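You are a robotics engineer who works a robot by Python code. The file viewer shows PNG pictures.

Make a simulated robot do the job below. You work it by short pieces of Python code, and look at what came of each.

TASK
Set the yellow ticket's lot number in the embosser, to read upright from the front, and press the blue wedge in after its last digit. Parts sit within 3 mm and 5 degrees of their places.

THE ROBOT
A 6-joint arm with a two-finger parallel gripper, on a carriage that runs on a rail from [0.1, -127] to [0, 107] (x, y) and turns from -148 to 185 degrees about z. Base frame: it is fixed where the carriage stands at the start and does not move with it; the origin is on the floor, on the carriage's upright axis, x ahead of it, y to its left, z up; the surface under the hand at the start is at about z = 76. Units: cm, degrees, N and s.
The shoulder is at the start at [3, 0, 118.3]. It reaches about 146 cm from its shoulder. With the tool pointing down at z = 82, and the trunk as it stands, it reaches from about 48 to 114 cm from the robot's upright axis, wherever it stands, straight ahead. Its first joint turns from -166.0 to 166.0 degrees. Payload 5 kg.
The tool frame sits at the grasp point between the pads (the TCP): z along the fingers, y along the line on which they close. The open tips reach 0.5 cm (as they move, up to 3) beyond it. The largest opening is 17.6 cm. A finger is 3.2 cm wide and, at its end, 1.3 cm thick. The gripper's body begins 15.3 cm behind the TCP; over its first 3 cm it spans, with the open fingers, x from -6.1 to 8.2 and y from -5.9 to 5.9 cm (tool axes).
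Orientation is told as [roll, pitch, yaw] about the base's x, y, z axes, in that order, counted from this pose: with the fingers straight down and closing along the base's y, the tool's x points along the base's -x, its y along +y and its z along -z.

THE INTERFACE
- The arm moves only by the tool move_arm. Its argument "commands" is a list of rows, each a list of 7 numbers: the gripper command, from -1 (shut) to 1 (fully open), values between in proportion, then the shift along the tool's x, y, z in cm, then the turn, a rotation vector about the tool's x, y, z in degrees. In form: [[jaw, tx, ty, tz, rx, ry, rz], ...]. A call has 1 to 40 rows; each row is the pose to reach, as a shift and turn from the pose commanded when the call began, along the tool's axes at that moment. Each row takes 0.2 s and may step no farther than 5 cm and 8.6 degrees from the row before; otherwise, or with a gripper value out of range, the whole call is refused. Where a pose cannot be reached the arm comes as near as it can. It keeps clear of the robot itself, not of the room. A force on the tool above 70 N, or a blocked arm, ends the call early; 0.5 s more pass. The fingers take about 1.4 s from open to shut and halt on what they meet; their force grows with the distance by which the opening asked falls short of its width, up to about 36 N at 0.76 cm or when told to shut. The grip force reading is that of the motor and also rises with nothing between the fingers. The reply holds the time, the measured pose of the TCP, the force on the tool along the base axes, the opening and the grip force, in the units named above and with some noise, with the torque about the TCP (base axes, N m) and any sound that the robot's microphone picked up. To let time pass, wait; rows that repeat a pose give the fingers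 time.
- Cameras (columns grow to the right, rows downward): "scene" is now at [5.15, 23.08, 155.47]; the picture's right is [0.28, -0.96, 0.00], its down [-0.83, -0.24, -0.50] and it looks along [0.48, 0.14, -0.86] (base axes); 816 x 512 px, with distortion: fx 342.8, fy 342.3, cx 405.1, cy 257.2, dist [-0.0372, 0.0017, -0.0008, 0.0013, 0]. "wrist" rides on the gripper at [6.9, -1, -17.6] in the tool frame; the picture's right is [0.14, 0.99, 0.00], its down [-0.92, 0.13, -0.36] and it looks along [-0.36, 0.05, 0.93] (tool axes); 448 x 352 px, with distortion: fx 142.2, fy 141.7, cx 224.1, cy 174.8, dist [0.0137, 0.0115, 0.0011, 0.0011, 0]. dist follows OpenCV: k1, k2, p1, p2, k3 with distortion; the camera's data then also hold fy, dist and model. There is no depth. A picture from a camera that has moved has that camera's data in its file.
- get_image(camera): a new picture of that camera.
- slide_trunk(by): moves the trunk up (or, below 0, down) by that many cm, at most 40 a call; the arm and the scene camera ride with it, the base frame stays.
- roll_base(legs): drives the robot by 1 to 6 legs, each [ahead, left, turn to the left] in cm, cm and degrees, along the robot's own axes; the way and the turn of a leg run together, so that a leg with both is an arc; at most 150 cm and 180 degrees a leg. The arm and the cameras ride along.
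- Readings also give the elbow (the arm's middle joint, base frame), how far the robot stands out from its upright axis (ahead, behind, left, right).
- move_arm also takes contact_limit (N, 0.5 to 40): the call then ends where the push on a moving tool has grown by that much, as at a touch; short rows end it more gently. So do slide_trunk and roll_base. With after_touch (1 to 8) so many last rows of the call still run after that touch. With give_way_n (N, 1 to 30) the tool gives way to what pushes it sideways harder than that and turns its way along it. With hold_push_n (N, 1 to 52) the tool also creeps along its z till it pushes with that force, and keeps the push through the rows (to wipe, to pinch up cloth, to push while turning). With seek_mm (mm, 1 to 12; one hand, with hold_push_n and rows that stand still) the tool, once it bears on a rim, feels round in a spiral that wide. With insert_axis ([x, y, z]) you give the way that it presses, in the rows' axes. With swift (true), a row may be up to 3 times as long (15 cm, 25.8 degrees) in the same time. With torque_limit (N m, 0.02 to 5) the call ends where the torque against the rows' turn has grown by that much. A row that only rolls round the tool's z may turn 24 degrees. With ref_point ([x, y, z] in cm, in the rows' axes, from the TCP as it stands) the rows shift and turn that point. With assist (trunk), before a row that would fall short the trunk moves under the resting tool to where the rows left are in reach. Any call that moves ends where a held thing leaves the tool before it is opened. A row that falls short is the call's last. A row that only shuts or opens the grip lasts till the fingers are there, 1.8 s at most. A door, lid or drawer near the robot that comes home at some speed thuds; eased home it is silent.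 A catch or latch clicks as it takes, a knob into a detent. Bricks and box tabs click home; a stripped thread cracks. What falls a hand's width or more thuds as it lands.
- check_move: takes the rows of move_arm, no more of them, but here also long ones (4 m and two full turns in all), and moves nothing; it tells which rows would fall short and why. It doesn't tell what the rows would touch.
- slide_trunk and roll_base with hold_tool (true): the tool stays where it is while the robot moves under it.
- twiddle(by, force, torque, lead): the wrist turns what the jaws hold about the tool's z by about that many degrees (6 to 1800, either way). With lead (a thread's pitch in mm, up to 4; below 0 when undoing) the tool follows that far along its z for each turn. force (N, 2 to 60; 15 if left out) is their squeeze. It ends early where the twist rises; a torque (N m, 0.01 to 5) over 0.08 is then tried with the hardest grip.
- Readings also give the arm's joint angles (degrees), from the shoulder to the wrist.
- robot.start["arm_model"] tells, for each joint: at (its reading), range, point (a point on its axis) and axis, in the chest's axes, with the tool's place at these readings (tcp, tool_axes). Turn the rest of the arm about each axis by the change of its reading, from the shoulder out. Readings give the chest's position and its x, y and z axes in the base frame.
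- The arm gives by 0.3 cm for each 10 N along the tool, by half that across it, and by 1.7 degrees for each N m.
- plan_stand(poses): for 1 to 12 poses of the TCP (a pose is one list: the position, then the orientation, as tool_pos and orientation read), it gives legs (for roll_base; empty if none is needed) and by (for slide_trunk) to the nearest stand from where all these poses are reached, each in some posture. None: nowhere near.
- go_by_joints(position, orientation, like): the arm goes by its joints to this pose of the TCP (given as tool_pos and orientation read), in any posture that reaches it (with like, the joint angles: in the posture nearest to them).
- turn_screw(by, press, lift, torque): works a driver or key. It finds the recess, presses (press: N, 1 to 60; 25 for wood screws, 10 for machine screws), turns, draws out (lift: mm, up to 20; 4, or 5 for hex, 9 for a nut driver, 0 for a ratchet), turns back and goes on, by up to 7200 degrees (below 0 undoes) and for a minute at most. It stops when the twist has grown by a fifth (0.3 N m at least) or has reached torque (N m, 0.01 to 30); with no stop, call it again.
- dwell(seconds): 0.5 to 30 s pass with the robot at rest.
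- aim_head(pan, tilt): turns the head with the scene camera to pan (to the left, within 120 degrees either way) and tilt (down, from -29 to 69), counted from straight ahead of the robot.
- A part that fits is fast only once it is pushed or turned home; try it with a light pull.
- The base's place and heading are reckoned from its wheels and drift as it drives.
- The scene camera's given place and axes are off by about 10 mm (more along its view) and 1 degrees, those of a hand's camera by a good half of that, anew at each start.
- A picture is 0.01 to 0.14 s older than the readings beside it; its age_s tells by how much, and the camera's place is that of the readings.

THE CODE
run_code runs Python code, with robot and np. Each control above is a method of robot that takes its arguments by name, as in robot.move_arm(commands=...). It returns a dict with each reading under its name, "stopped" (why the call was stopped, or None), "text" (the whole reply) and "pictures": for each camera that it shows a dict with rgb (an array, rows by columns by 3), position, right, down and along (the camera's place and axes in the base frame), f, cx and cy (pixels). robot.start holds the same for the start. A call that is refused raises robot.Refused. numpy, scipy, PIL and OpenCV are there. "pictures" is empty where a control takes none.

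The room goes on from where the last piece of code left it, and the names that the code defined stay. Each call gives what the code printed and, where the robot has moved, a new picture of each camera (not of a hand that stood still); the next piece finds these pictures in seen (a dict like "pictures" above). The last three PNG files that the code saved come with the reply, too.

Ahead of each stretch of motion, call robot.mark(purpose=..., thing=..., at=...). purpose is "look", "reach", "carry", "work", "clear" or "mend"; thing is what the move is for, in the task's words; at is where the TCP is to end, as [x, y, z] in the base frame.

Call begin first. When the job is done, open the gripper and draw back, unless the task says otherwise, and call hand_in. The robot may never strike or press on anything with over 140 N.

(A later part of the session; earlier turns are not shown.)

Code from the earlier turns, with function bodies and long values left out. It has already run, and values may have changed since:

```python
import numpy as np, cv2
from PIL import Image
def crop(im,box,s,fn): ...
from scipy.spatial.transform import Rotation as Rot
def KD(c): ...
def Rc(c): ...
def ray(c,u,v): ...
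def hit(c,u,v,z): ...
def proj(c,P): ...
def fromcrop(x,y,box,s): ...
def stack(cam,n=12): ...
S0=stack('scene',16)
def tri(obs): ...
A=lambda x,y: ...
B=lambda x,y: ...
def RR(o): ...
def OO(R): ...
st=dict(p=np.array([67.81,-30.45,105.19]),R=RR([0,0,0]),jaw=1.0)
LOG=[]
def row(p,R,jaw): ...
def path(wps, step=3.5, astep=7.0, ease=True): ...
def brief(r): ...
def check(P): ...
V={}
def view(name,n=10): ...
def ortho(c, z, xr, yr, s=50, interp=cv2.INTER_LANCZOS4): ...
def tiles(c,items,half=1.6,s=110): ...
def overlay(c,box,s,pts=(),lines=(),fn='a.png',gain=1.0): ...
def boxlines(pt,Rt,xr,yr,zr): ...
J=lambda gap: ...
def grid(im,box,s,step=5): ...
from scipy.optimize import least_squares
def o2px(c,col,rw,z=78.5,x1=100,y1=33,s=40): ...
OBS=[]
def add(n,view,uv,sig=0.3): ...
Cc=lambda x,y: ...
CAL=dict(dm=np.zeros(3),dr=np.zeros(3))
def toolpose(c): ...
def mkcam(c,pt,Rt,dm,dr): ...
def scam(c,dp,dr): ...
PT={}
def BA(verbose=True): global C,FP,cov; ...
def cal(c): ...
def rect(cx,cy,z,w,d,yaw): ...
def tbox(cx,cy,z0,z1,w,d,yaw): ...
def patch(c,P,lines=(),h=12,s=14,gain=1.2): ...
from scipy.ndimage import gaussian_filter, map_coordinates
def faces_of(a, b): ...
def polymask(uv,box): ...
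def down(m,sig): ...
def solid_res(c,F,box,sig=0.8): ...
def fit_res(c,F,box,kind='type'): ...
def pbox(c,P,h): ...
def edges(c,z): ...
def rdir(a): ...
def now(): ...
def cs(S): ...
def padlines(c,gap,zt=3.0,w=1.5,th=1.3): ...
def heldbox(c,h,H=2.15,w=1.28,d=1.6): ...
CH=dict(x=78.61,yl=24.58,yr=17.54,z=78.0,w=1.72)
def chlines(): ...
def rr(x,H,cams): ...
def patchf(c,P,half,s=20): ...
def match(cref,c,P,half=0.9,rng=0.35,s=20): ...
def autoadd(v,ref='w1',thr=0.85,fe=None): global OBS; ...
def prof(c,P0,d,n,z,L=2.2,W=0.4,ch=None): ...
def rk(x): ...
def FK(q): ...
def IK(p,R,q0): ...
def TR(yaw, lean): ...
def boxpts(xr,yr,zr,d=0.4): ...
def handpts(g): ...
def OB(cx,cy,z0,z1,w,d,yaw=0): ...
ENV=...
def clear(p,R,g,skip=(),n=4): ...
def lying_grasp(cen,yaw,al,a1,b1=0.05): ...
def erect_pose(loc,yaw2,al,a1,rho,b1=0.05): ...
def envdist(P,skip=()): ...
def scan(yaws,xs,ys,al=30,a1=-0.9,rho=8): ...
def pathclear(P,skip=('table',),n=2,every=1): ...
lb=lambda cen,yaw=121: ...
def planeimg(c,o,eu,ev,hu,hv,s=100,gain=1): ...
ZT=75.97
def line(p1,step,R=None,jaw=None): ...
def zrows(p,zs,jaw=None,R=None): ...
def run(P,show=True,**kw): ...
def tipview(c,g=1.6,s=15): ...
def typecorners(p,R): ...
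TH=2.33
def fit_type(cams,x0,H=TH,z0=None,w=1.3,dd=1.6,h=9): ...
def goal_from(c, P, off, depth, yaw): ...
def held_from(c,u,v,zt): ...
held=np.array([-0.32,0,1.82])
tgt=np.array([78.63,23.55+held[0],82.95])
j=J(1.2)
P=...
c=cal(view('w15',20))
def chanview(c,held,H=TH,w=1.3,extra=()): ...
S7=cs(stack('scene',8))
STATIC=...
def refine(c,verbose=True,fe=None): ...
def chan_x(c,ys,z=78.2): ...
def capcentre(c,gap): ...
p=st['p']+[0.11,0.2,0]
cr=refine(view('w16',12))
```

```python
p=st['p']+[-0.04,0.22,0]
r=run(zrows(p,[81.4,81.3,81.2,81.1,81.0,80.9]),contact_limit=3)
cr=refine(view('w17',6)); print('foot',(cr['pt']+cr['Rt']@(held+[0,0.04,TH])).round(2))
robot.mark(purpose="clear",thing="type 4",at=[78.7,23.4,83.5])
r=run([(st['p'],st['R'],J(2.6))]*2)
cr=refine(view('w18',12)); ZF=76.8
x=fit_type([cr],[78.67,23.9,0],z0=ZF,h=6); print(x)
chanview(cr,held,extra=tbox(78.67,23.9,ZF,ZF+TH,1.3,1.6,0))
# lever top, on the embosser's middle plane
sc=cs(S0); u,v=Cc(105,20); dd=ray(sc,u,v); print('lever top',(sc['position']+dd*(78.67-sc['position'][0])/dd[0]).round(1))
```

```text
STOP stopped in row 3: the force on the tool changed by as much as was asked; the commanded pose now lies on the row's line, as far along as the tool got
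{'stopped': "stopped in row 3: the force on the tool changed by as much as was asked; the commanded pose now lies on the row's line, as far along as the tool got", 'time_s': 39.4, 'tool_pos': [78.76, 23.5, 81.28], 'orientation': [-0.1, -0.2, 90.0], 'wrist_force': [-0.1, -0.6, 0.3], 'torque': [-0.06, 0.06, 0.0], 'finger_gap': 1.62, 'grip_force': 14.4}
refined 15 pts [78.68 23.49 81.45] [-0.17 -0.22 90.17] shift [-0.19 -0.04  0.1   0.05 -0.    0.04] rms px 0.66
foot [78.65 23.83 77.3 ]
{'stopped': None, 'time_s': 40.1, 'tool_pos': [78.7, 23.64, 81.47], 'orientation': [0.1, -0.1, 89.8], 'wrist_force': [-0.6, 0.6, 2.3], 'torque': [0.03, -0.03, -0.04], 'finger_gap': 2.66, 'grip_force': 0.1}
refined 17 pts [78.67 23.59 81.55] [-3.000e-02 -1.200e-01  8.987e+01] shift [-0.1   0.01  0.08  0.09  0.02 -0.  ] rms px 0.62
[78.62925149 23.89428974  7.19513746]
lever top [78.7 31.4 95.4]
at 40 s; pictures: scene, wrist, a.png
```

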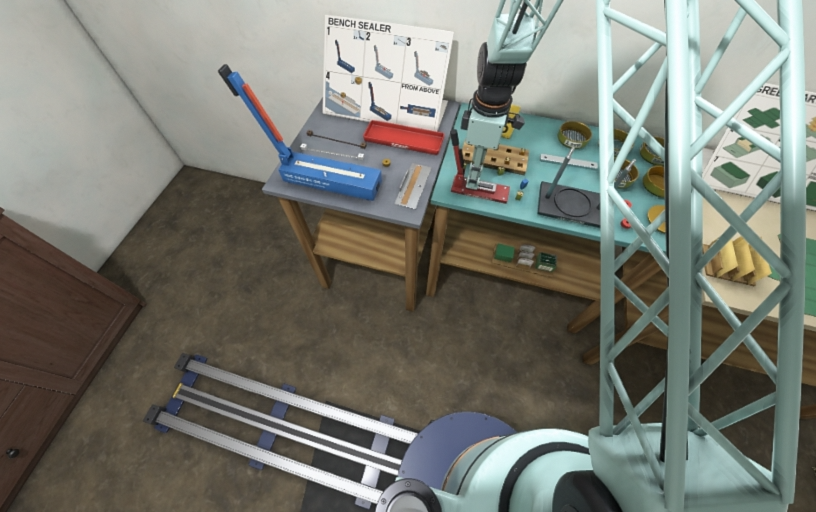

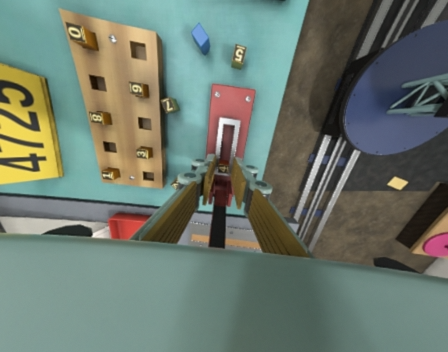

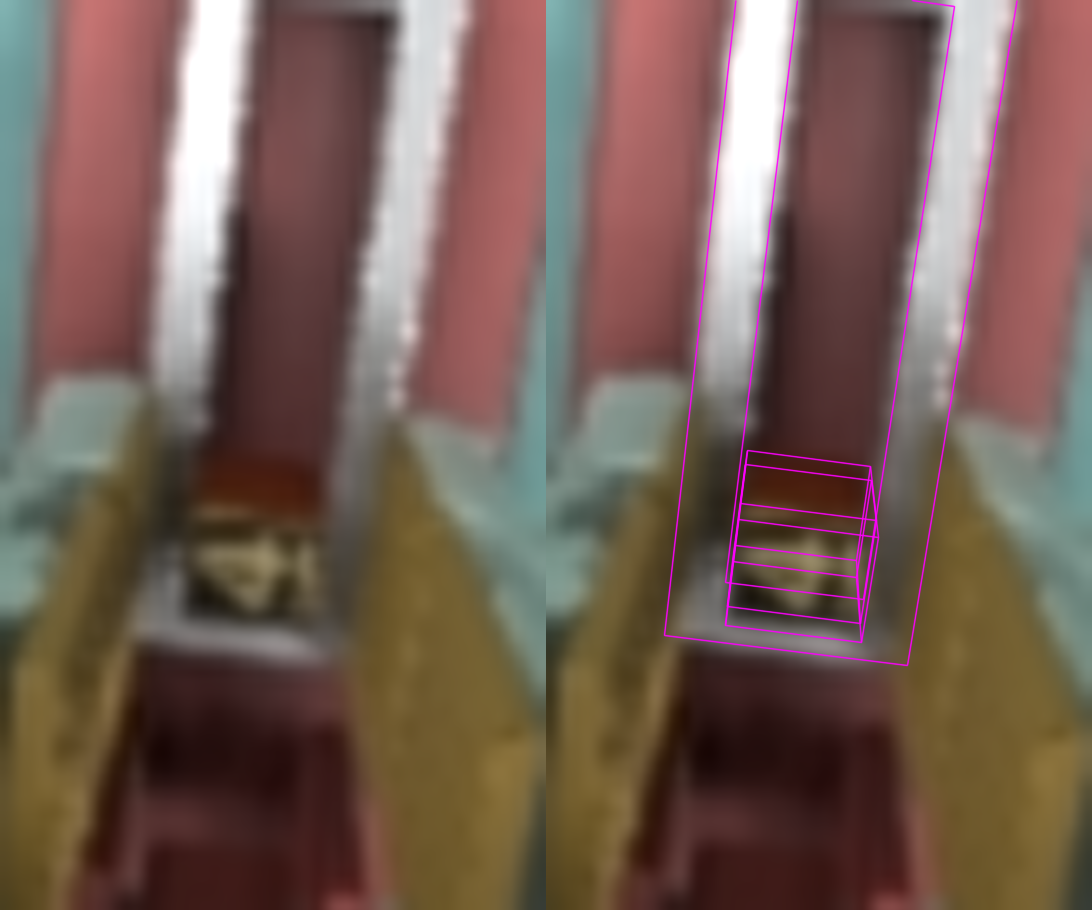

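```python
CH.update(z=78.3); ENV['frame']=OB(78.67,21.05,70,78.35,8.7,3.1); ENV['rack']=OB(93.72,19.05,70,77.68,21,9.95); ENV['lever']=OB(78.67,31.2,88,95.8,2.6,2.0)
ENV['c4']=OB(78.67,23.9,70,79.15,1.3,1.6)
for v in ('w15','w16','w17','w18','w4','w5'): C[v]=refine(V[v],False)
T7=fit_type([C['w4'],C['w5'],C['w16'],C['w1']],[87.28,16.09,115],h=7); print('7',T7)
T2=fit_type([C['w4'],C['w1']],[86.04,27.9,-130],h=8); print('2',T2)
T5=fit_type([C['w4'],C['w5'],C['w16'],C['w1']],[78.7,9.5,82],h=10); print('5',T5)
Image.fromarray(np.vstack([np.hstack([patch(C[v],[T[0],T[1],77.2],tbox(T[0],T[1],ZT,ZT+TH,1.3,1.6,T[2]),h=12,s=11) for v in('w1','w4','w5','w16')]) for T in(T7,T2,T5)])).save('a.png')
def stand_grasp(T,yaw,lean,off,D):
    R=TR(yaw,lean); tip=np.array([T[0],T[1],ZT+TH-D])+R@np.array([off,0,0])
    return tip-R@np.array([0,0,3.0]),R
for lean in(0,15,25,35):
    for D in(0.6,0.75,0.9):
        p,R=stand_grasp(T7,T7[2]-90,lean,0.3,D); print(lean,D,clear(p,R,2.2,('t7',),3))
```

```text
7 [ 87.28699328  16.20474199 114.83148148]
2 [  86.04846278   27.95814798 -129.75334457]
5 [78.69046056  9.49482622 83.42432823]
0 0.6 [('rack', 0.02), ('d9', 0.74), ('table', 1.73)]
0 0.75 [('rack', -0.13), ('d9', 0.74), ('table', 1.58)]
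0 0.9 [('rack', -0.28), ('d9', 0.74), ('table', 1.43)]
15 0.6 [('rack', 0.17), ('d9', 0.77), ('table', 1.26)]
15 0.75 [('rack', 0.04), ('d9', 0.77), ('table', 1.11)]
15 0.9 [('rack', -0.11), ('d9', 0.77), ('table', 0.96)]
25 0.6 [('rack', 0.23), ('d9', 0.84), ('table', 0.97)]
25 0.75 [('rack', 0.14), ('table', 0.82), ('d9', 0.84)]
25 0.9 [('rack', -0.0), ('table', 0.67), ('d9', 0.84)]
35 0.6 [('rack', 0.29), ('table', 0.7), ('d9', 0.93)]
35 0.75 [('rack', 0.19), ('table', 0.55), ('d9', 0.93)]
35 0.9 [('rack', 0.1), ('table', 0.4), ('d9', 0.93)]
at 40 s; pictures: a.png
```

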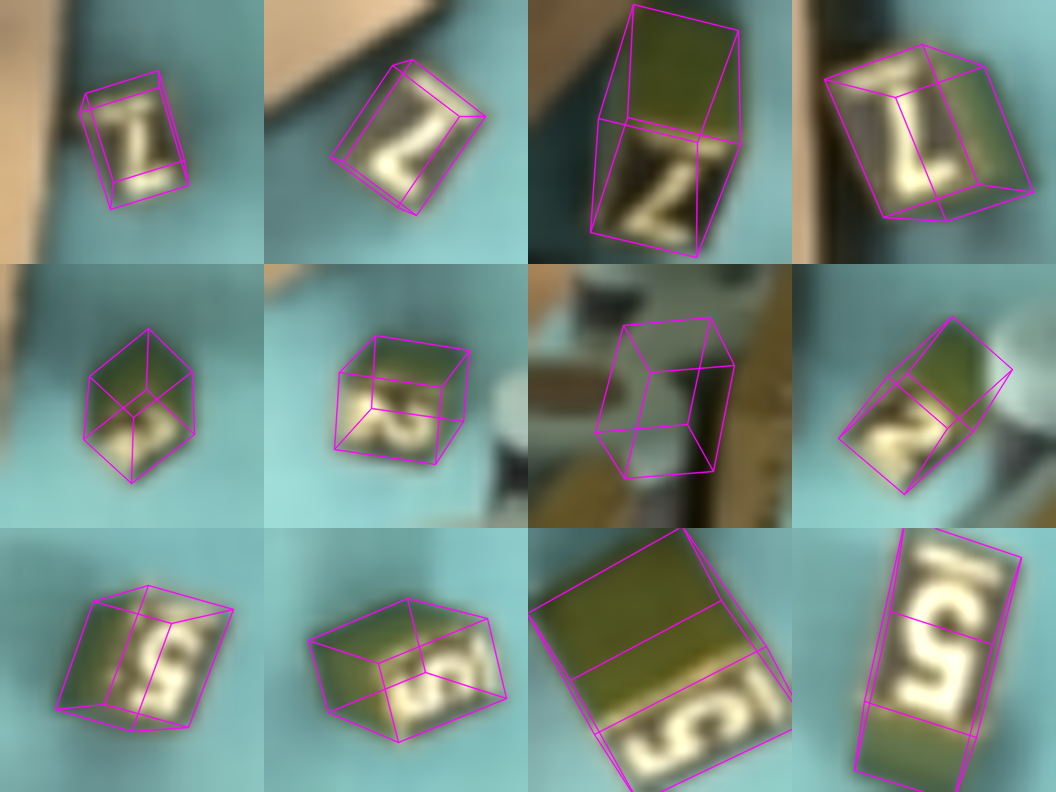

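```python
for k,T in(('t7',T7),('t2',T2),('t5',T5)): ENV[k]=OB(T[0],T[1],70,ZT+TH,1.3,1.6,T[2])
pG,RG=stand_grasp(T7,24.8,25,0.3,0.76); j=J(2.6)
P=path([(st['p']+[0.1,-0.1,2.2],[0,0,89],j),([82.5,19,84],[0,-12,55],j),(pG+[0,0,2.0],OO(RG),j),(pG+[0,0,1.3],OO(RG),J(2.4))],step=2.2,astep=6.5)
pathclear(P,skip=(),n=3)
robot.mark(purpose="reach",thing="type 7",at=pG.round(2).tolist())
r=run(P); cr=refine(view('w19',12)); print(st['p'])
T=fit_type([cr],T7,h=8); print(T)
P7=[T7[0],T7[1],77.5]
Image.fromarray(np.hstack([patch(cr,P7,h=18,s=15,gain=1.3),patch(cr,P7,tbox(T7[0],T7[1],ZT,ZT+TH,1.3,1.6,T7[2])+padlines(cr,2.4),h=18,s=15,gain=1.3)])).save('a.png')
Image.fromarray(ortho(cr,79.13,(75.5,82),(15,28),70)).save('b.png')
```

```text
14 rows; least clearance [(('t7', 0.47), 13), (('c4', 0.9), 0), (('t7', 1.16), 12)]
{'stopped': None, 'time_s': 44.1, 'tool_pos': [85.83, 15.49, 81.47], 'orientation': [0.2, -25.0, 24.6], 'wrist_force': [1.3, -0.3, 0.4], 'torque': [0.01, -0.01, -0.01], 'finger_gap': 2.43, 'grip_force': 0.0}
refined 11 pts [85.77 15.5  81.35] [  0.21 -24.93  24.52] shift [-0.26  0.07  0.01  0.03 -0.02 -0.15] rms px 1.08
[85.88924552 15.55889185 81.43213788]
[ 87.21543055  16.21693308 122.59459114]
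at 44 s; pictures: scene, wrist, a.png, b.png
```

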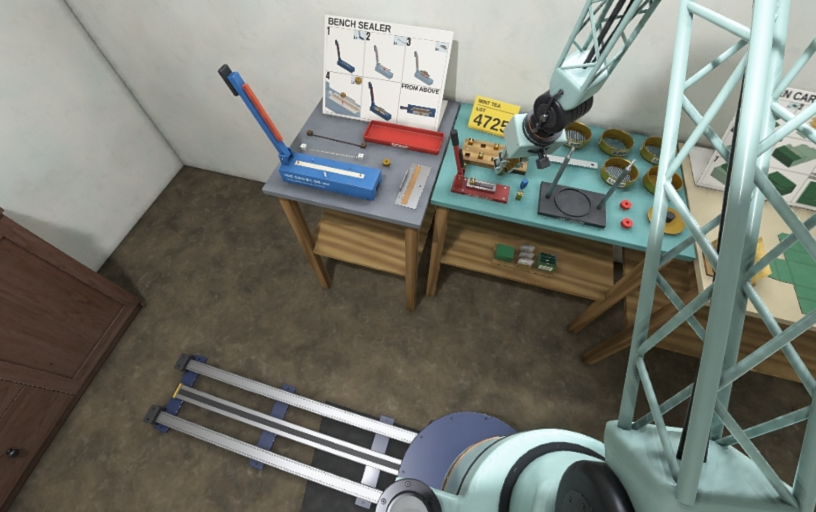

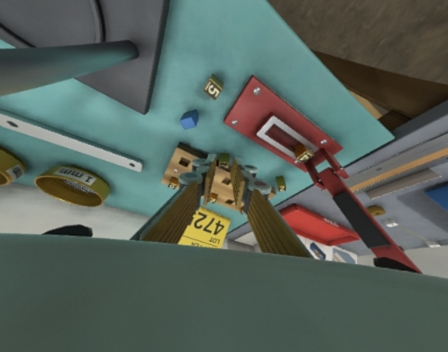

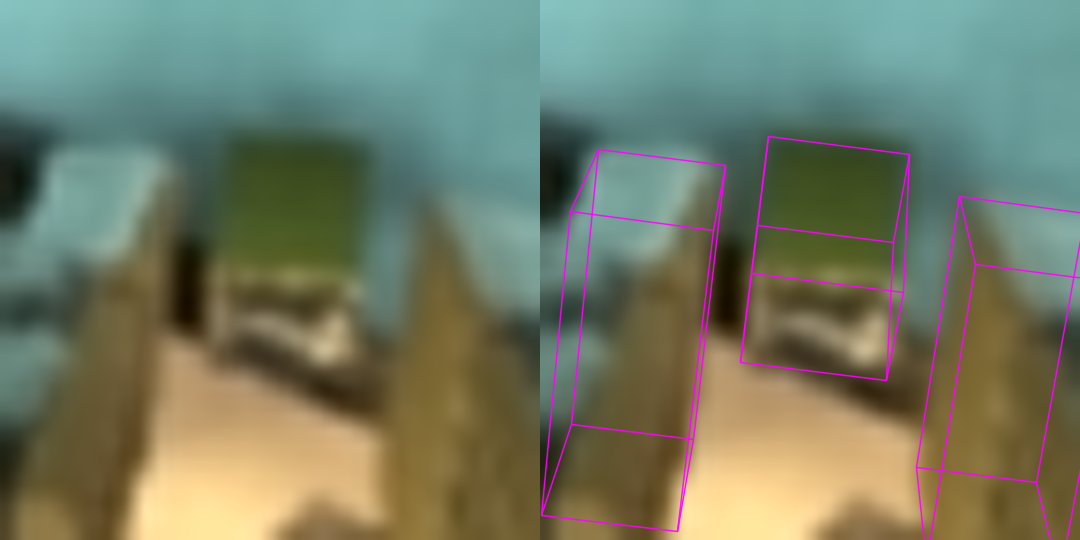

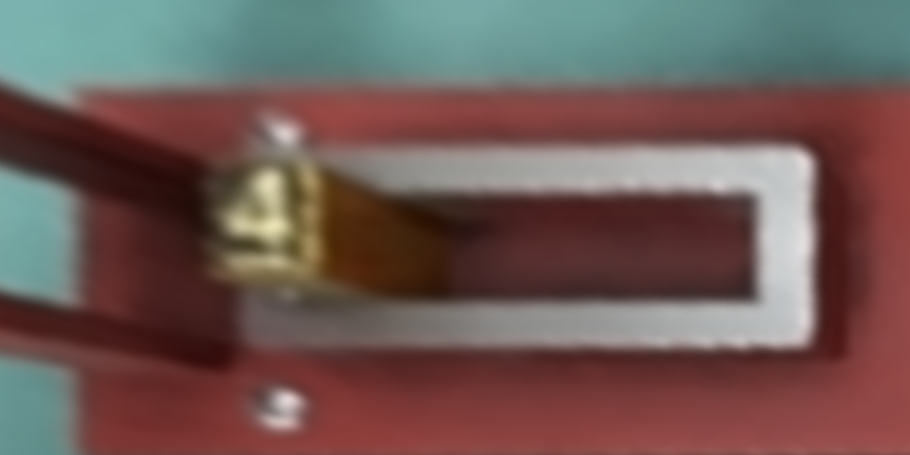

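```python
c=cal(V['w19']); print(c['position'],cr['position'])
L=chlines()+tbox(78.67,23.93,ZF,ZF+TH,1.3,1.6,0)
pts=[PT[k] for k in('sBL','sBR','sFL','sFR')]
overlay(c,(240,80,340,180),10,pts,L,'a.png',1.3)
overlay(c,(280,130,325,175),20,(),(),'b.png',1.5)
S8=cs(stack('scene',20)); Image.fromarray(np.hstack([overlay(S8,(460,170,500,200),13,(),(),None,1.2),overlay(S8,(460,170,500,200),13,(),L,None,1.2)])).save('c.png')
```

```text
[73.92660586  8.87601956 95.07497033] [73.64188091  8.97265951 95.07310627]
at 44 s; pictures: a.png, b.png, c.png
```

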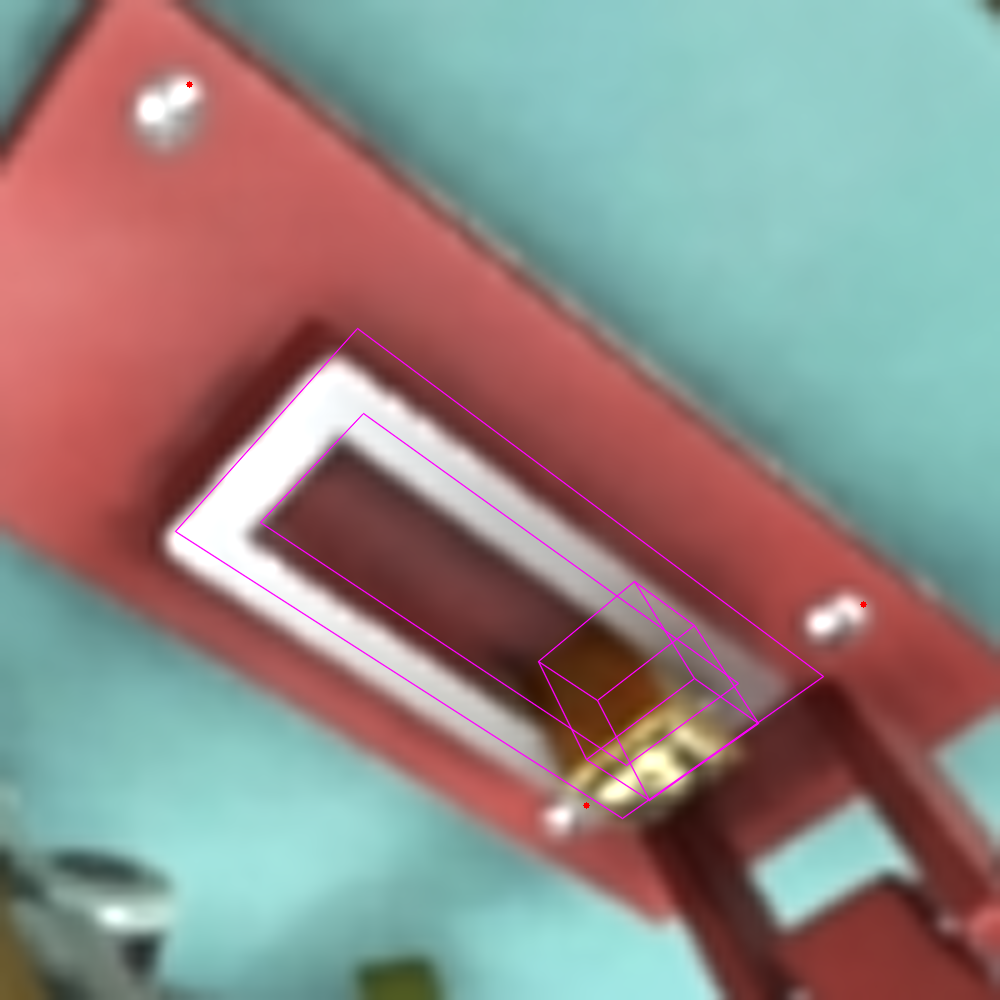

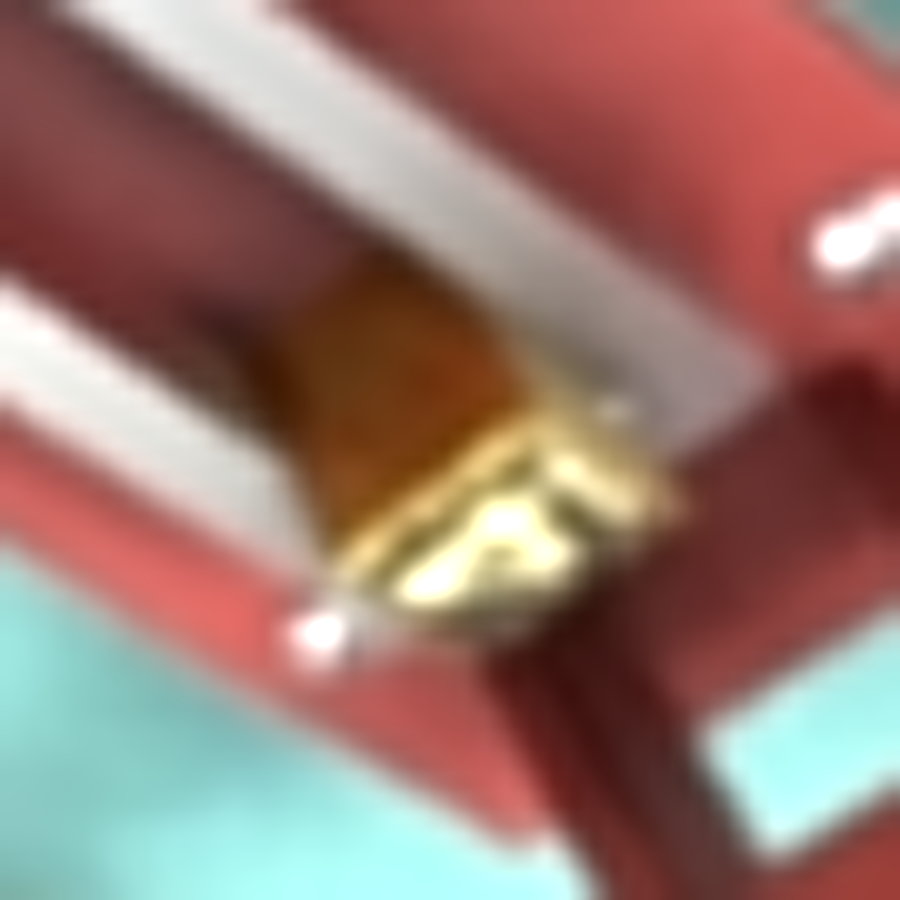

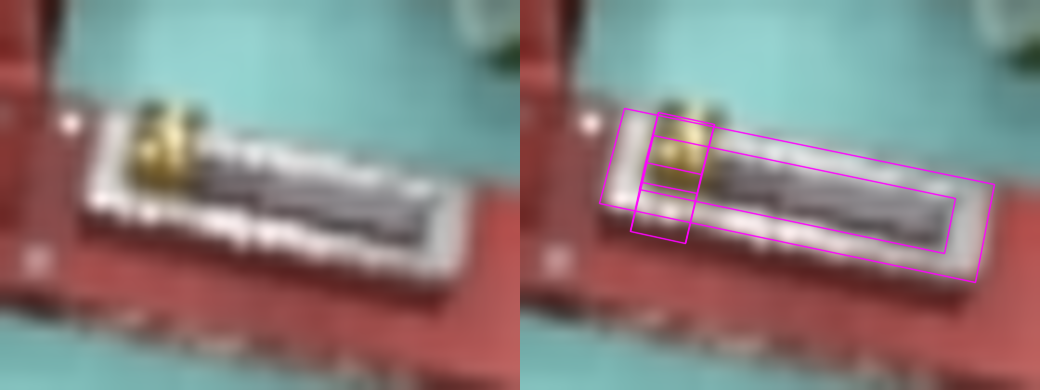

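```python
a_=lambda x,y:fromcrop(x,y,(240,80),10); b_=lambda x,y:fromcrop(x,y,(280,130),20)
def pnp(c,Ps,UV,sp=0.25,sr=0.25):
    pt,Rt=c['pt'],c['Rt']; mk=lambda e:mkcam(c,pt+e[:3],Rot.from_rotvec(e[3:],degrees=True).as_matrix()@Rt,CAL['dm'],CAL['dr'])
    s=least_squares(lambda e:np.r_[((proj(mk(e),Ps)-np.array(UV))/0.3).ravel(),e[:3]/sp,e[3:]/sr],np.zeros(6),loss='soft_l1'); d=mk(s.x)
    print('shift',s.x.round(2),(proj(d,Ps)-np.array(UV)).round(1).tolist()); return d
zr=78.25
Ps=[[77.13,16.74,zr],[80.2,16.74,zr],[77.83,17.57,zr],[79.51,17.57,zr],[77.13,25.4,zr],PT['sFR'],PT['sFL'],PT['sBL']]
UV=[a_(335,355),a_(165,542),a_(343,443),a_(247,537),a_(790,693),a_(167,110),a_(833,620),a_(560,818)]
cp=pnp(c,Ps,UV); print(cp['pt'].round(2))
top=[b_(548,400),b_(332,572),b_(685,510),b_(478,655)]
def f(x): return np.r_[(proj(cp,[[77.87,x[0]-.65,x[1]],[79.47,x[0]-.65,x[1]],[77.87,x[0]+.65,x[1]],[79.47,x[0]+.65,x[1]]])-top).ravel(),proj(cp,[79.47,x[0]-.65,x[2]])[0]-b_(245,350)]
s=least_squares(f,[23.9,79.2,76.8]); print('y, top, foot',s.x.round(2),s.fun.round(1))
print('foot if y=23.93',[ (z,proj(cp,[79.47,23.28,z])[0].round(1)) for z in(76.8,77.0,77.2)],b_(245,350))
overlay(cp,(280,130,325,175),20,(),chlines()+tbox(78.67,s.x[0],s.x[1]-TH,s.x[1],1.3,1.6,0),'b.png',1.5)
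```

```text
shift [-0.35 -0.02  0.13  0.06  0.01  0.35] [[0.1, -0.4], [-0.6, 0.4], [-0.2, -0.8], [-0.3, 0.1], [0.3, -0.2], [0.5, 0.4], [-0.1, 0.2], [0.3, -0.1]]
[85.68 15.41 81.47]
y, top, foot [24.07 79.29 76.7 ] [ 0.3  0.7  0.6 -0.1 -0.3 -0.4 -0.6 -0.2 -0.2  0.1]
foot if y=23.93 [(76.8, array([291.1, 147.1])), (77.0, array([291.5, 147.9])), (77.2, array([291.8, 148.7]))] (291.775, 147.025)
at 44 s; pictures: b.png
```

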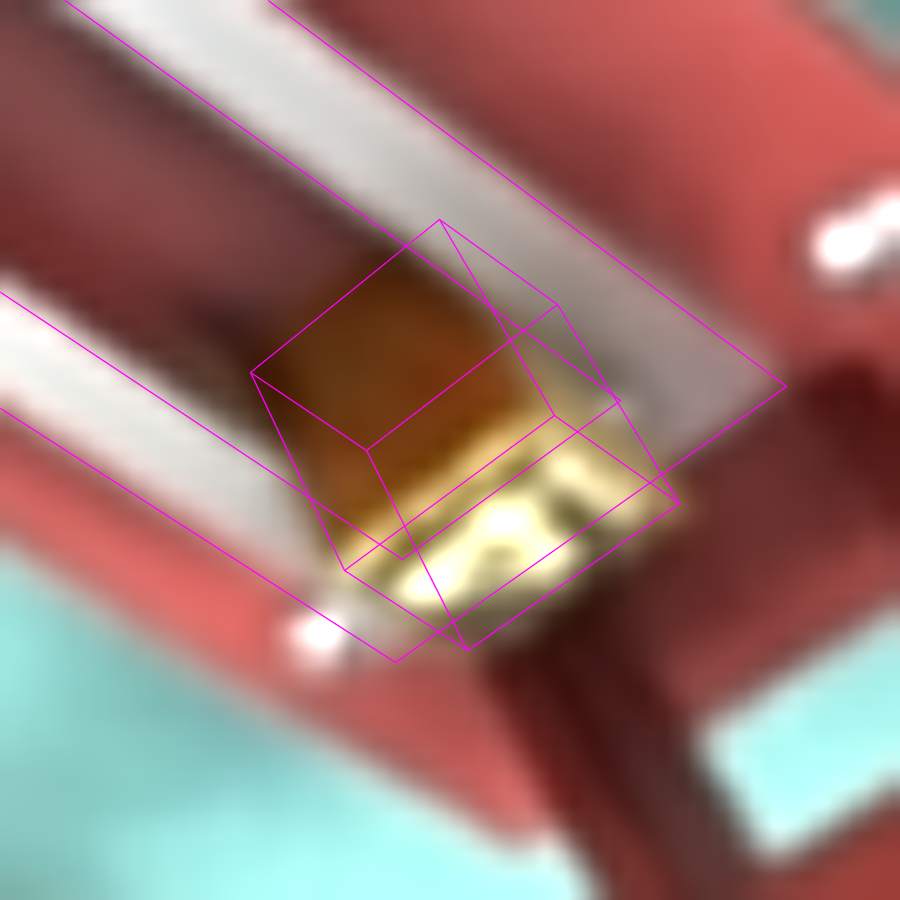

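```python
TH=2.4; ZF=76.85
ENV['c4']=OB(78.67,23.95,70,79.3,1.3,1.6)
r=run(zrows(pG+[0.05,0.02,0],pG[2]+np.array([0.85,0.45,0.2,0.03])),contact_limit=3)
r=run([(st['p'],st['R'],J(1.25))]*2)
ca=cal(view('w20',8))
robot.mark(purpose="carry",thing="type 7, clear of the rack",at=(pG+[-2.0,0.1,0]).round(2).tolist())
if 1.5<r['finger_gap']<1.75 and r['grip_force']>6:
    p0=st['p'].copy()
    r=run([(p0+np.array(e),RG,st['jaw']) for e in([-0.15,0,0.15],[-0.6,0.03,0.22],[-1.2,0.06,0.22],[-1.75,0.09,0.2],[-2.0,0.1,0.1],[-2.0,0.1,0.02])])
cb=cal(view('w21',8))
Image.fromarray(np.hstack([tipview(ca,1.4),tipview(cb,1.4)])).save('a.png')
```

```text
{'stopped': None, 'time_s': 45.4, 'tool_pos': [85.99, 15.66, 80.37], 'orientation': [0.2, -25.0, 24.6], 'wrist_force': [0.1, 0.5, -0.4], 'torque': [-0.01, 0.04, 0.0], 'finger_gap': 2.43, 'grip_force': 0.1}
{'stopped': None, 'time_s': 46.4, 'tool_pos': [85.99, 15.67, 80.33], 'orientation': [0.2, -25.0, 24.6], 'wrist_force': [0.9, 0.3, 0.1], 'torque': [0.02, 0.05, 0.01], 'finger_gap': 1.61, 'grip_force': 13.4}
{'stopped': None, 'time_s': 48.1, 'tool_pos': [83.83, 15.67, 80.28], 'orientation': [0.2, -25.0, 24.6], 'wrist_force': [-0.5, -0.6, -0.8], 'torque': [0.01, 0.0, 0.02], 'finger_gap': 1.61, 'grip_force': 13.2}
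at 48 s; pictures: scene, wrist, a.png
```

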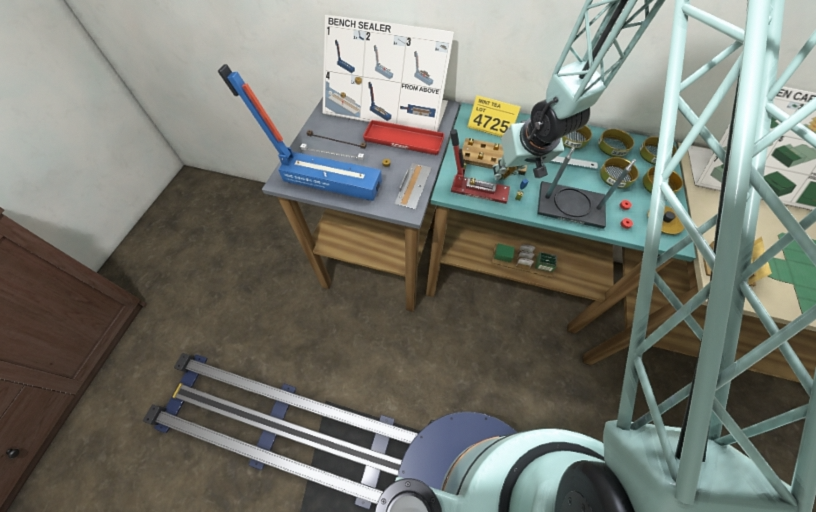

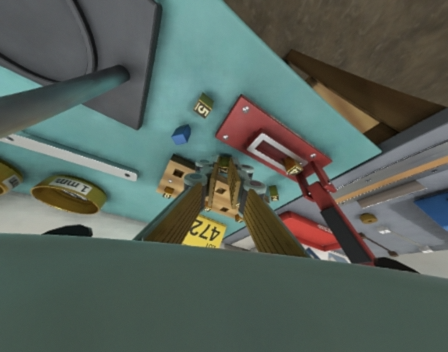

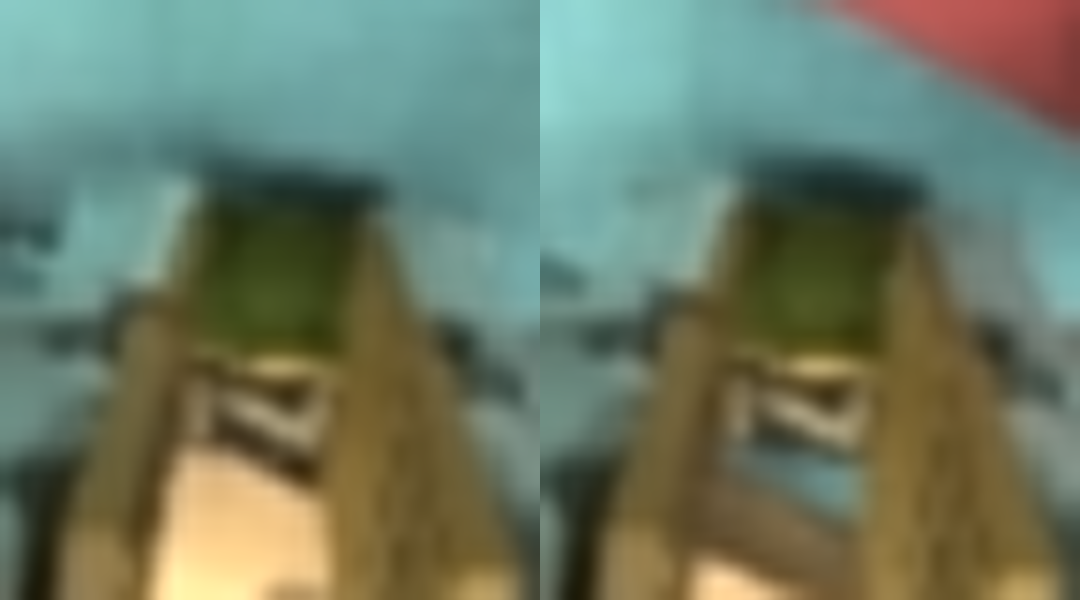

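```python
T7b=np.array([85.22,16.27,114.8]); ENV['t7']=OB(T7b[0],T7b[1],70,ZT+TH,1.3,1.6,T7b[2])
g,Rg=stand_grasp(T7b,24.8,0,-0.5,1.15); j=J(3.1)
robot.mark(purpose="reach",thing="type 7",at=g.round(2).tolist())
P=[(st['p'],st['R'],j)]+path([((st['p']+g)/2+[0,0,0.25],[0,-12,24.8],j),(g,[0,0,24.8],j)],step=1,astep=5)
pathclear(P,skip=(),n=3)
r=run(P); cr=refine(view('w22',12)); print(st['p'])
T=fit_type([cr],T7b,H=TH,h=7); print(T,'in tool',(cr['Rt'].T@(np.array([T[0],T[1],ZT+TH])-cr['pt'])).round(2))
P7=[T[0],T[1],77.5]
Image.fromarray(np.hstack([patch(cr,P7,h=18,s=15,gain=1.3),patch(cr,P7,tbox(T[0],T[1],ZT,ZT+TH,1.3,1.6,T[2])+padlines(cr,3.1),h=18,s=15,gain=1.3)])).save('a.png')
```

```text
7 rows; least clearance [(('t7', 0.18), 1), (('rack', 0.51), 6), (('t7', 0.55), 2)]
{'stopped': None, 'time_s': 50.5, 'tool_pos': [84.43, 15.9, 80.5], 'orientation': [0.0, -18.2, 24.8], 'wrist_force': [0.7, 0.3, -0.5], 'torque': [0.0, -0.04, 0.01], 'finger_gap': 3.11, 'grip_force': 0.0}
refined 9 pts [84.29 15.79 80.45] [ -0.16 -18.33  24.88] shift [-0.2   0.07 -0.04 -0.02 -0.03  0.03] rms px 0.28
[85.67388874 16.47972604 80.22      ]
[ 85.53444771  16.39086829 114.22807922] in tool [-0.66  0.03  2.4 ]
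at 50 s; pictures: scene, wrist, a.png
```

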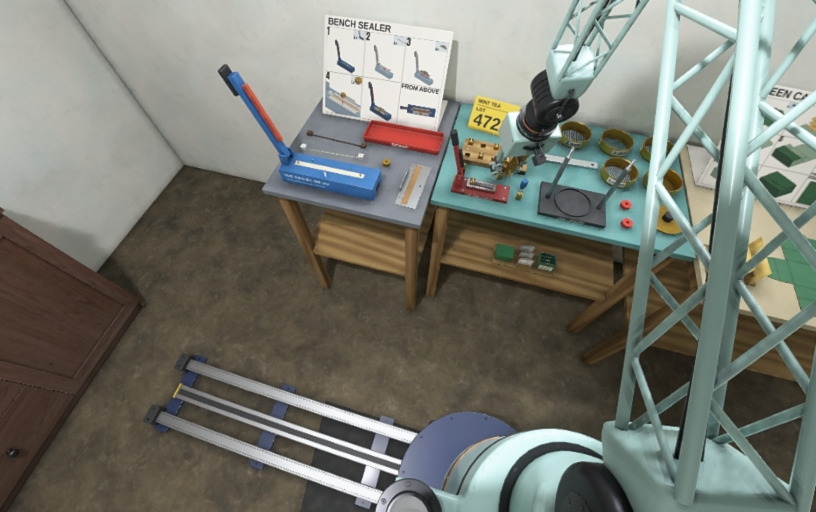

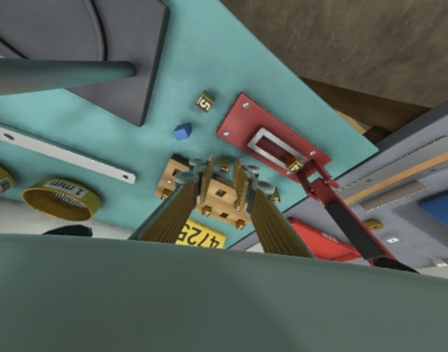

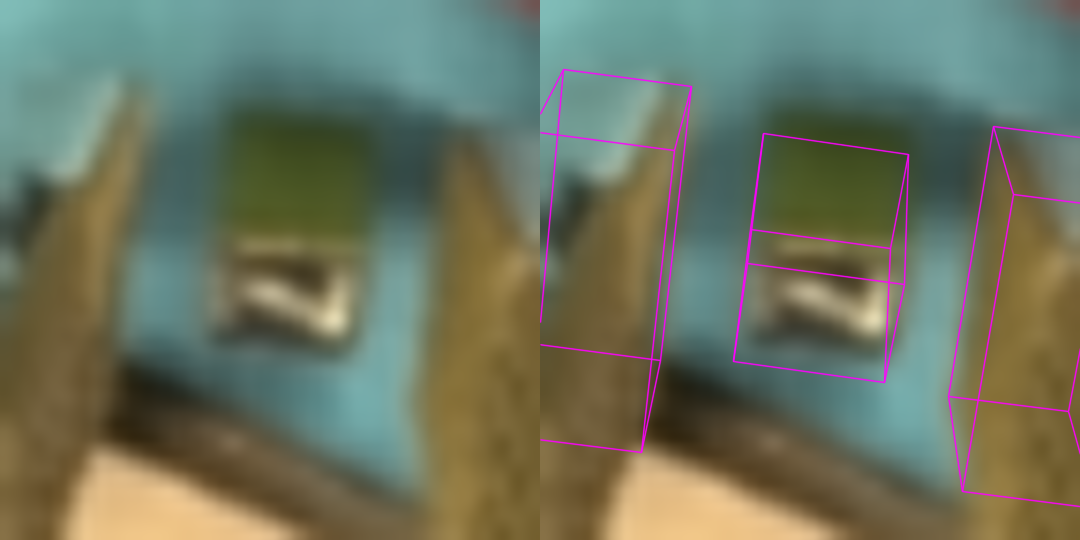

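```python
print(LOG[-1]['text']); print(LOG[-2]['text'])
q=LOG[-1]['joint angles']; print(IK(g,Rg,q).round(0))
```

```text
time_s: 50.5
tool_pos: [84.43, 15.9, 80.5]
orientation: [0.0, -18.2, 24.8]
wrist_force: [0.7, 0.3, -0.5]
torque: [0.0, -0.04, 0.01]
finger_gap: 3.11
grip_force: 0.0
joint angles: [-9.1, 51.4, 0.0, 110.0, 78.9, 4.8, -93.8]
elbow: [56.3, 8.17, 155.24]
out of reach, approached as far as the arm can: row 4 (row 4: the arm can't take that pose from this posture; short by 0.4 cm and 5.0 degrees)
joints allow a turn about the tool's z of: [270.0, -90.0]
trunk travel left (down, up): [-15.0, 20.0]
robot x, y, heading: [-0.35, -0.2, 0.1]
stands out: [87.8, 24.7, 130.0, 150.0]
chest position: [-0.01, 0.05, 118.3]
chest axes: [[1.0, 0.0, 0.0], [0.0, 1.0, 0.0], [0.0, 0.0, 1.0]]
head pan, tilt: [16.2, 59.8]
time_s: 48.1
tool_pos: [83.83, 15.67, 80.28]
orientation: [0.2, -25.0, 24.6]
wrist_force: [-0.5, -0.6, -0.8]
torque: [0.01, 0.0, 0.02]
finger_gap: 1.61
grip_force: 13.2
joint angles: [-8.0, 51.4, 0.0, 115.2, 145.8, 12.7, -161.5]
elbow: [56.05, 7.84, 155.29]
joints allow a turn about the tool's z of: [330.0, -10.0]
trunk travel left (down, up): [-15.0, 20.0]
robot x, y, heading: [-0.35, -0.2, 0.1]
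stands out: [87.2, 24.7, 130.0, 150.0]
chest position: [-0.01, 0.05, 118.3]
chest axes: [[1.0, 0.0, 0.0], [0.0, 1.0, 0.0], [0.0, 0.0, 1.0]]
head pan, tilt: [16.2, 59.8]
[-11.  55.   0.  93.  -0.  31. -14.]
at 50 s; pictures: none, as the robot has not moved
```

```python
st.update(p=np.array([84.45,15.86,80.49]),R=TR(24.8,18.25))
_run=run
def run(P,show=True,**kw):
    r=_run(P,show,**kw)
    if 'out of reach' in r['text']:
        print([l for l in r['text'].split('\n') if 'out of reach' in l]); st.update(p=np.array(r['tool_pos'],float),R=RR(r['orientation'])); r['short']=True
    return r
p0=st['p'].copy(); j=J(3.1)
P=[(p0+(g+[0,0,0.5]-p0)*(1-l/18.25),TR(24.8,l),j) for l in(17,15.6,14,12,9.3,6,2.8,0.6,0)]
print(check(P)); pathclear(P,skip=())
q=LOG[-1]['joint angles']
for p,R,_ in P: q=IK(p,R,q); print(q[[4,5,6]].round(0),end=' ')
```

```text
every row is in reach
9 rows; least clearance [(('rack', 0.52), 8), (('rack', 0.53), 7)]
[ 55.   5. -70.] [ 37.   7. -51.] [ 24.   9. -38.] [ 15.  12. -29.] [  8.  16. -22.] [  4.  22. -18.] [  1.  27. -15.] [  0.  31. -14.] [ -0.  32. -14.]
at 50 s; pictures: scene, wrist
```

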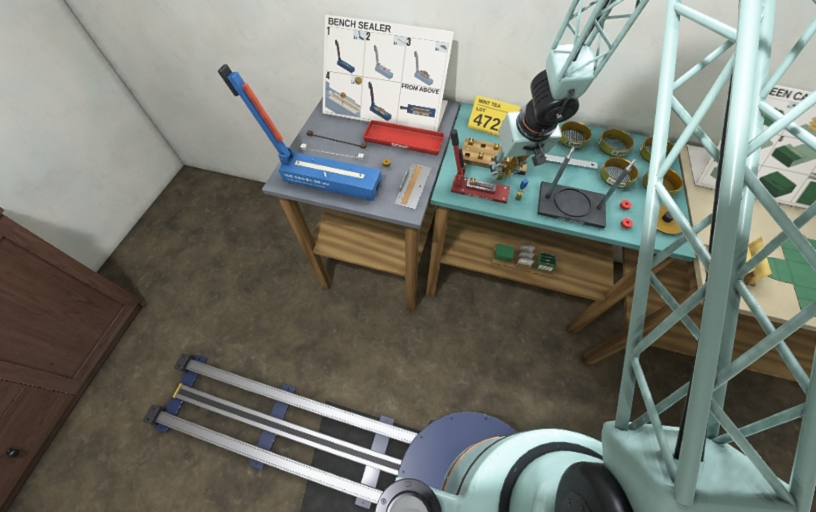

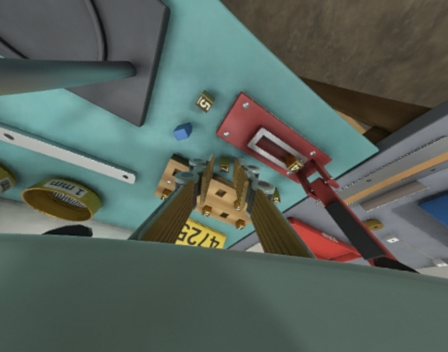

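```python
P=[(p0+(g+[0,0,0.8]-p0)*(1-l/18.25),TR(24.8,l),j) for l in(17.4,16.4,15.2,13.7,11.8,9.2,6,2.8,0.6,0)]
r=run(P); cr=refine(view('w23',12)); print(st['p'])
T=fit_type([cr],T7b,H=TH,h=7); print(T,'in tool',(cr['Rt'].T@(np.array([T[0],T[1],ZT+TH])-cr['pt'])).round(2))
P7=[T[0],T[1],77.5]
Image.fromarray(np.hstack([patch(cr,P7,h=18,s=15,gain=1.3),patch(cr,P7,tbox(T[0],T[1],ZT,ZT+TH,1.3,1.6,T[2])+padlines(cr,3.1),h=18,s=15,gain=1.3)])).save('a.png')
```

```text
{'stopped': None, 'time_s': 52.9, 'tool_pos': [85.65, 16.48, 81.09], 'orientation': [-0.1, 0.2, 24.6], 'wrist_force': [0.3, 0.0, -0.5], 'torque': [-0.03, 0.02, 0.01], 'finger_gap': 3.11, 'grip_force': 0.0}
refined 15 pts [85.53 16.49 80.97] [-0.08  0.2  24.66] shift [-0.08 -0.02 -0.03  0.06 -0.01  0.02] rms px 0.31
[85.67388874 16.47972604 81.02      ]
[ 85.16254671  16.25724675 116.38685057] in tool [ 0.43 -0.06  2.6 ]
at 53 s; pictures: scene, wrist, a.png
```

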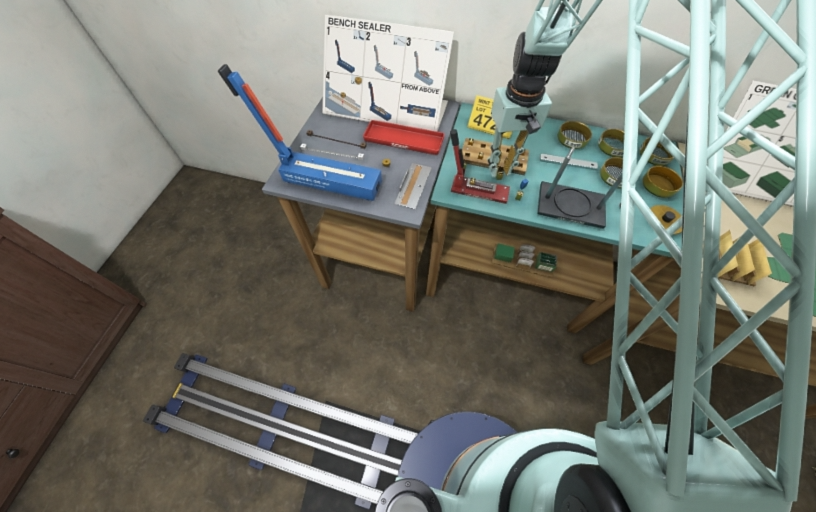

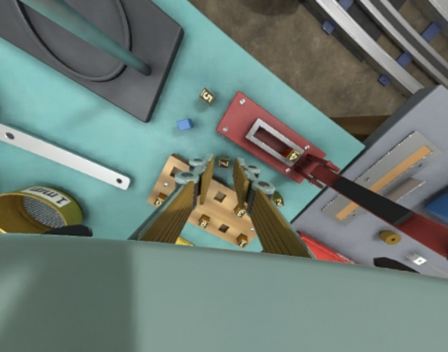

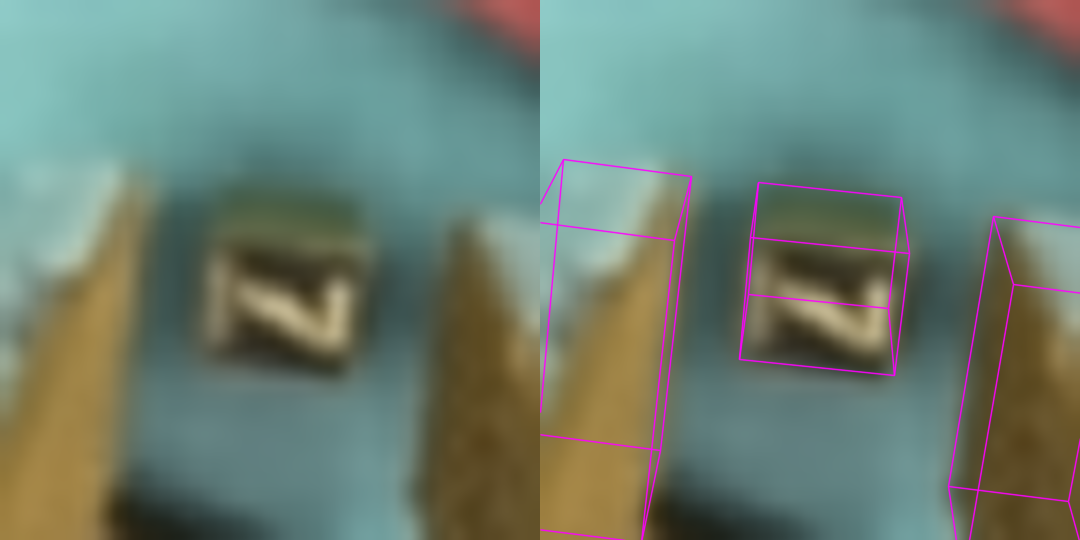

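```python
g=st['p']+0.12*rdir(115)+[0,0,-0.72]; Rg=TR(25.5,0)
r=run([(g+[0,0,0.3],Rg,J(2.7)),(g,Rg,J(2.5)),(g,Rg,J(1.2)),(g,Rg,J(1.2))])
ca=cal(view('w24',10))
robot.mark(purpose="carry",thing="type 7",at=[78.67,21.6,81.4])
r=run(line(st['p']+[0,0,0.6],0.3)); cb=cal(view('w25',10))
held=np.array([0.55,0,1.88])
Image.fromarray(np.hstack([tipview(ca,1.4,10),tipview(cb,1.4,10),overlay(cb,(206,143,242,183),10,(),heldbox(cb,held,TH,1.3),None,1.4)])).save('a.png')
```

```text
{'stopped': None, 'time_s': 54.4, 'tool_pos': [85.74, 16.64, 80.35], 'orientation': [-0.1, 0.4, 25.0], 'wrist_force': [0.8, 0.4, 0.4], 'torque': [0.0, -0.03, 0.0], 'finger_gap': 1.61, 'grip_force': 13.5}
{'stopped': None, 'time_s': 55.1, 'tool_pos': [85.7, 16.58, 80.84], 'orientation': [0.0, 0.2, 25.2], 'wrist_force': [0.6, -0.4, -0.5], 'torque': [0.0, 0.0, 0.01], 'finger_gap': 1.61, 'grip_force': 13.6}
at 55 s; pictures: scene, wrist, a.png
```

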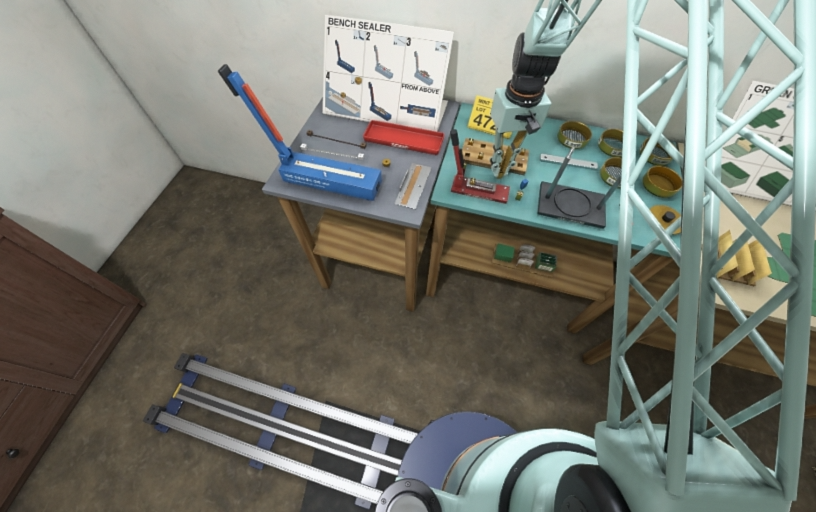

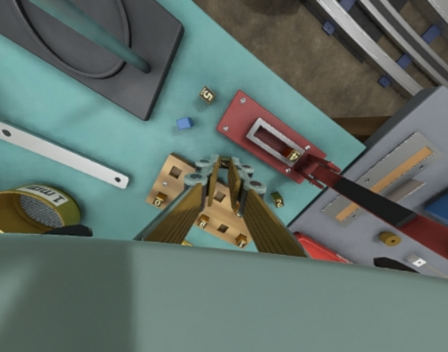

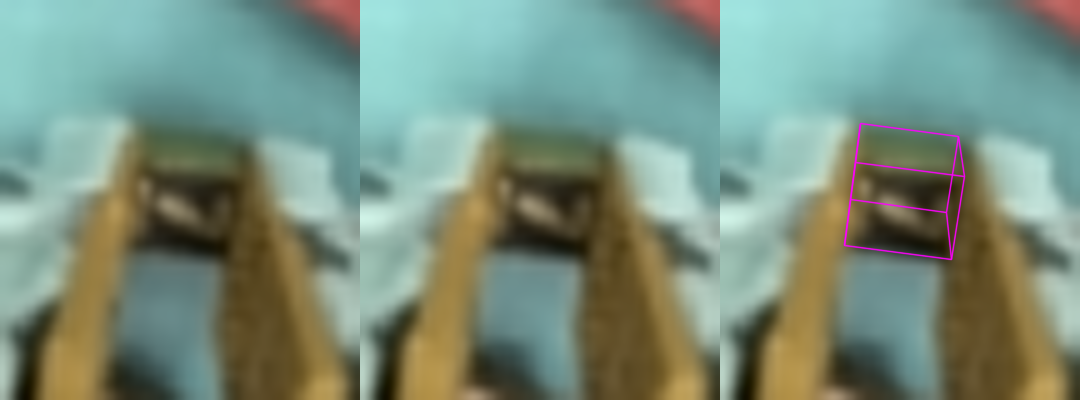

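```python
del ENV['t7']; held=np.array([0.53,0,1.88]); j=J(1.2)
tgt=np.array([78.68,21.55,83.15])
P=path([(st['p']+[-0.3,0.1,2.4],[0,0,14],j),([81.8,19,84.0],[0,0,-42],j),(tgt+[0.1,-0.2,.5],[0,0,-85],j),(tgt,[0,0,-90],j)],step=2.0,astep=7)
pathclear(P,skip=(),n=3); print(clear(tgt-[0,0,1.8],TR(-90,0),2.6,n=5))
r=run(P); cr=refine(view('w26',16)); print('foot',(cr['pt']+cr['Rt']@(held+[0,0.04,TH])).round(2))
chan_x(cr,(18.0,18.6,24.2),78.25)
def chanview(c,held,H=None,w=1.3,extra=(),box=(204,125,246,205)):
    i1=overlay(c,box,12,(),heldbox(c,held,H or TH,w)+chlines()+list(extra),None,1.3); i2=overlay(c,box,12,(),(),None,1.3)
    Image.fromarray(np.hstack([i2,i1])).save('a.png')
chanview(cr,held,extra=tbox(78.67,23.95,ZF,ZF+TH,1.3,1.6,0))
```

```text
18 rows; least clearance [(('c4', 0.89), 17), (('c4', 1.39), 16), (('c4', 1.54), 15)]
[('frame', 0.0), ('c4', 0.55), ('base', 1.53), ('table', 2.38), ('lever', 2.95)]
{'stopped': None, 'time_s': 59.1, 'tool_pos': [78.68, 21.59, 83.09], 'orientation': [-0.4, -0.3, -90.3], 'wrist_force': [-0.3, -0.3, 0.5], 'torque': [0.0, -0.01, -0.01], 'finger_gap': 1.61, 'grip_force': 13.9}
refined 10 pts [78.69 21.75 83.16] [ -0.43  -0.47 -90.13] shift [-0.06  0.19 -0.04 -0.04 -0.01  0.04] rms px 0.48
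foot [78.7  22.25 78.87]
  y 18.0 [76.66 77.56 79.5  79.9 ] centre in/out 78.53 78.28 width 1.94
  y 18.6 [76.7  77.84 79.5  79.84] centre in/out 78.67 78.27 width 1.66
  y 24.2 [77.14 77.78 79.5  80.14] centre in/out 78.64 78.64 width 1.72
at 59 s; pictures: scene, wrist, a.png
```

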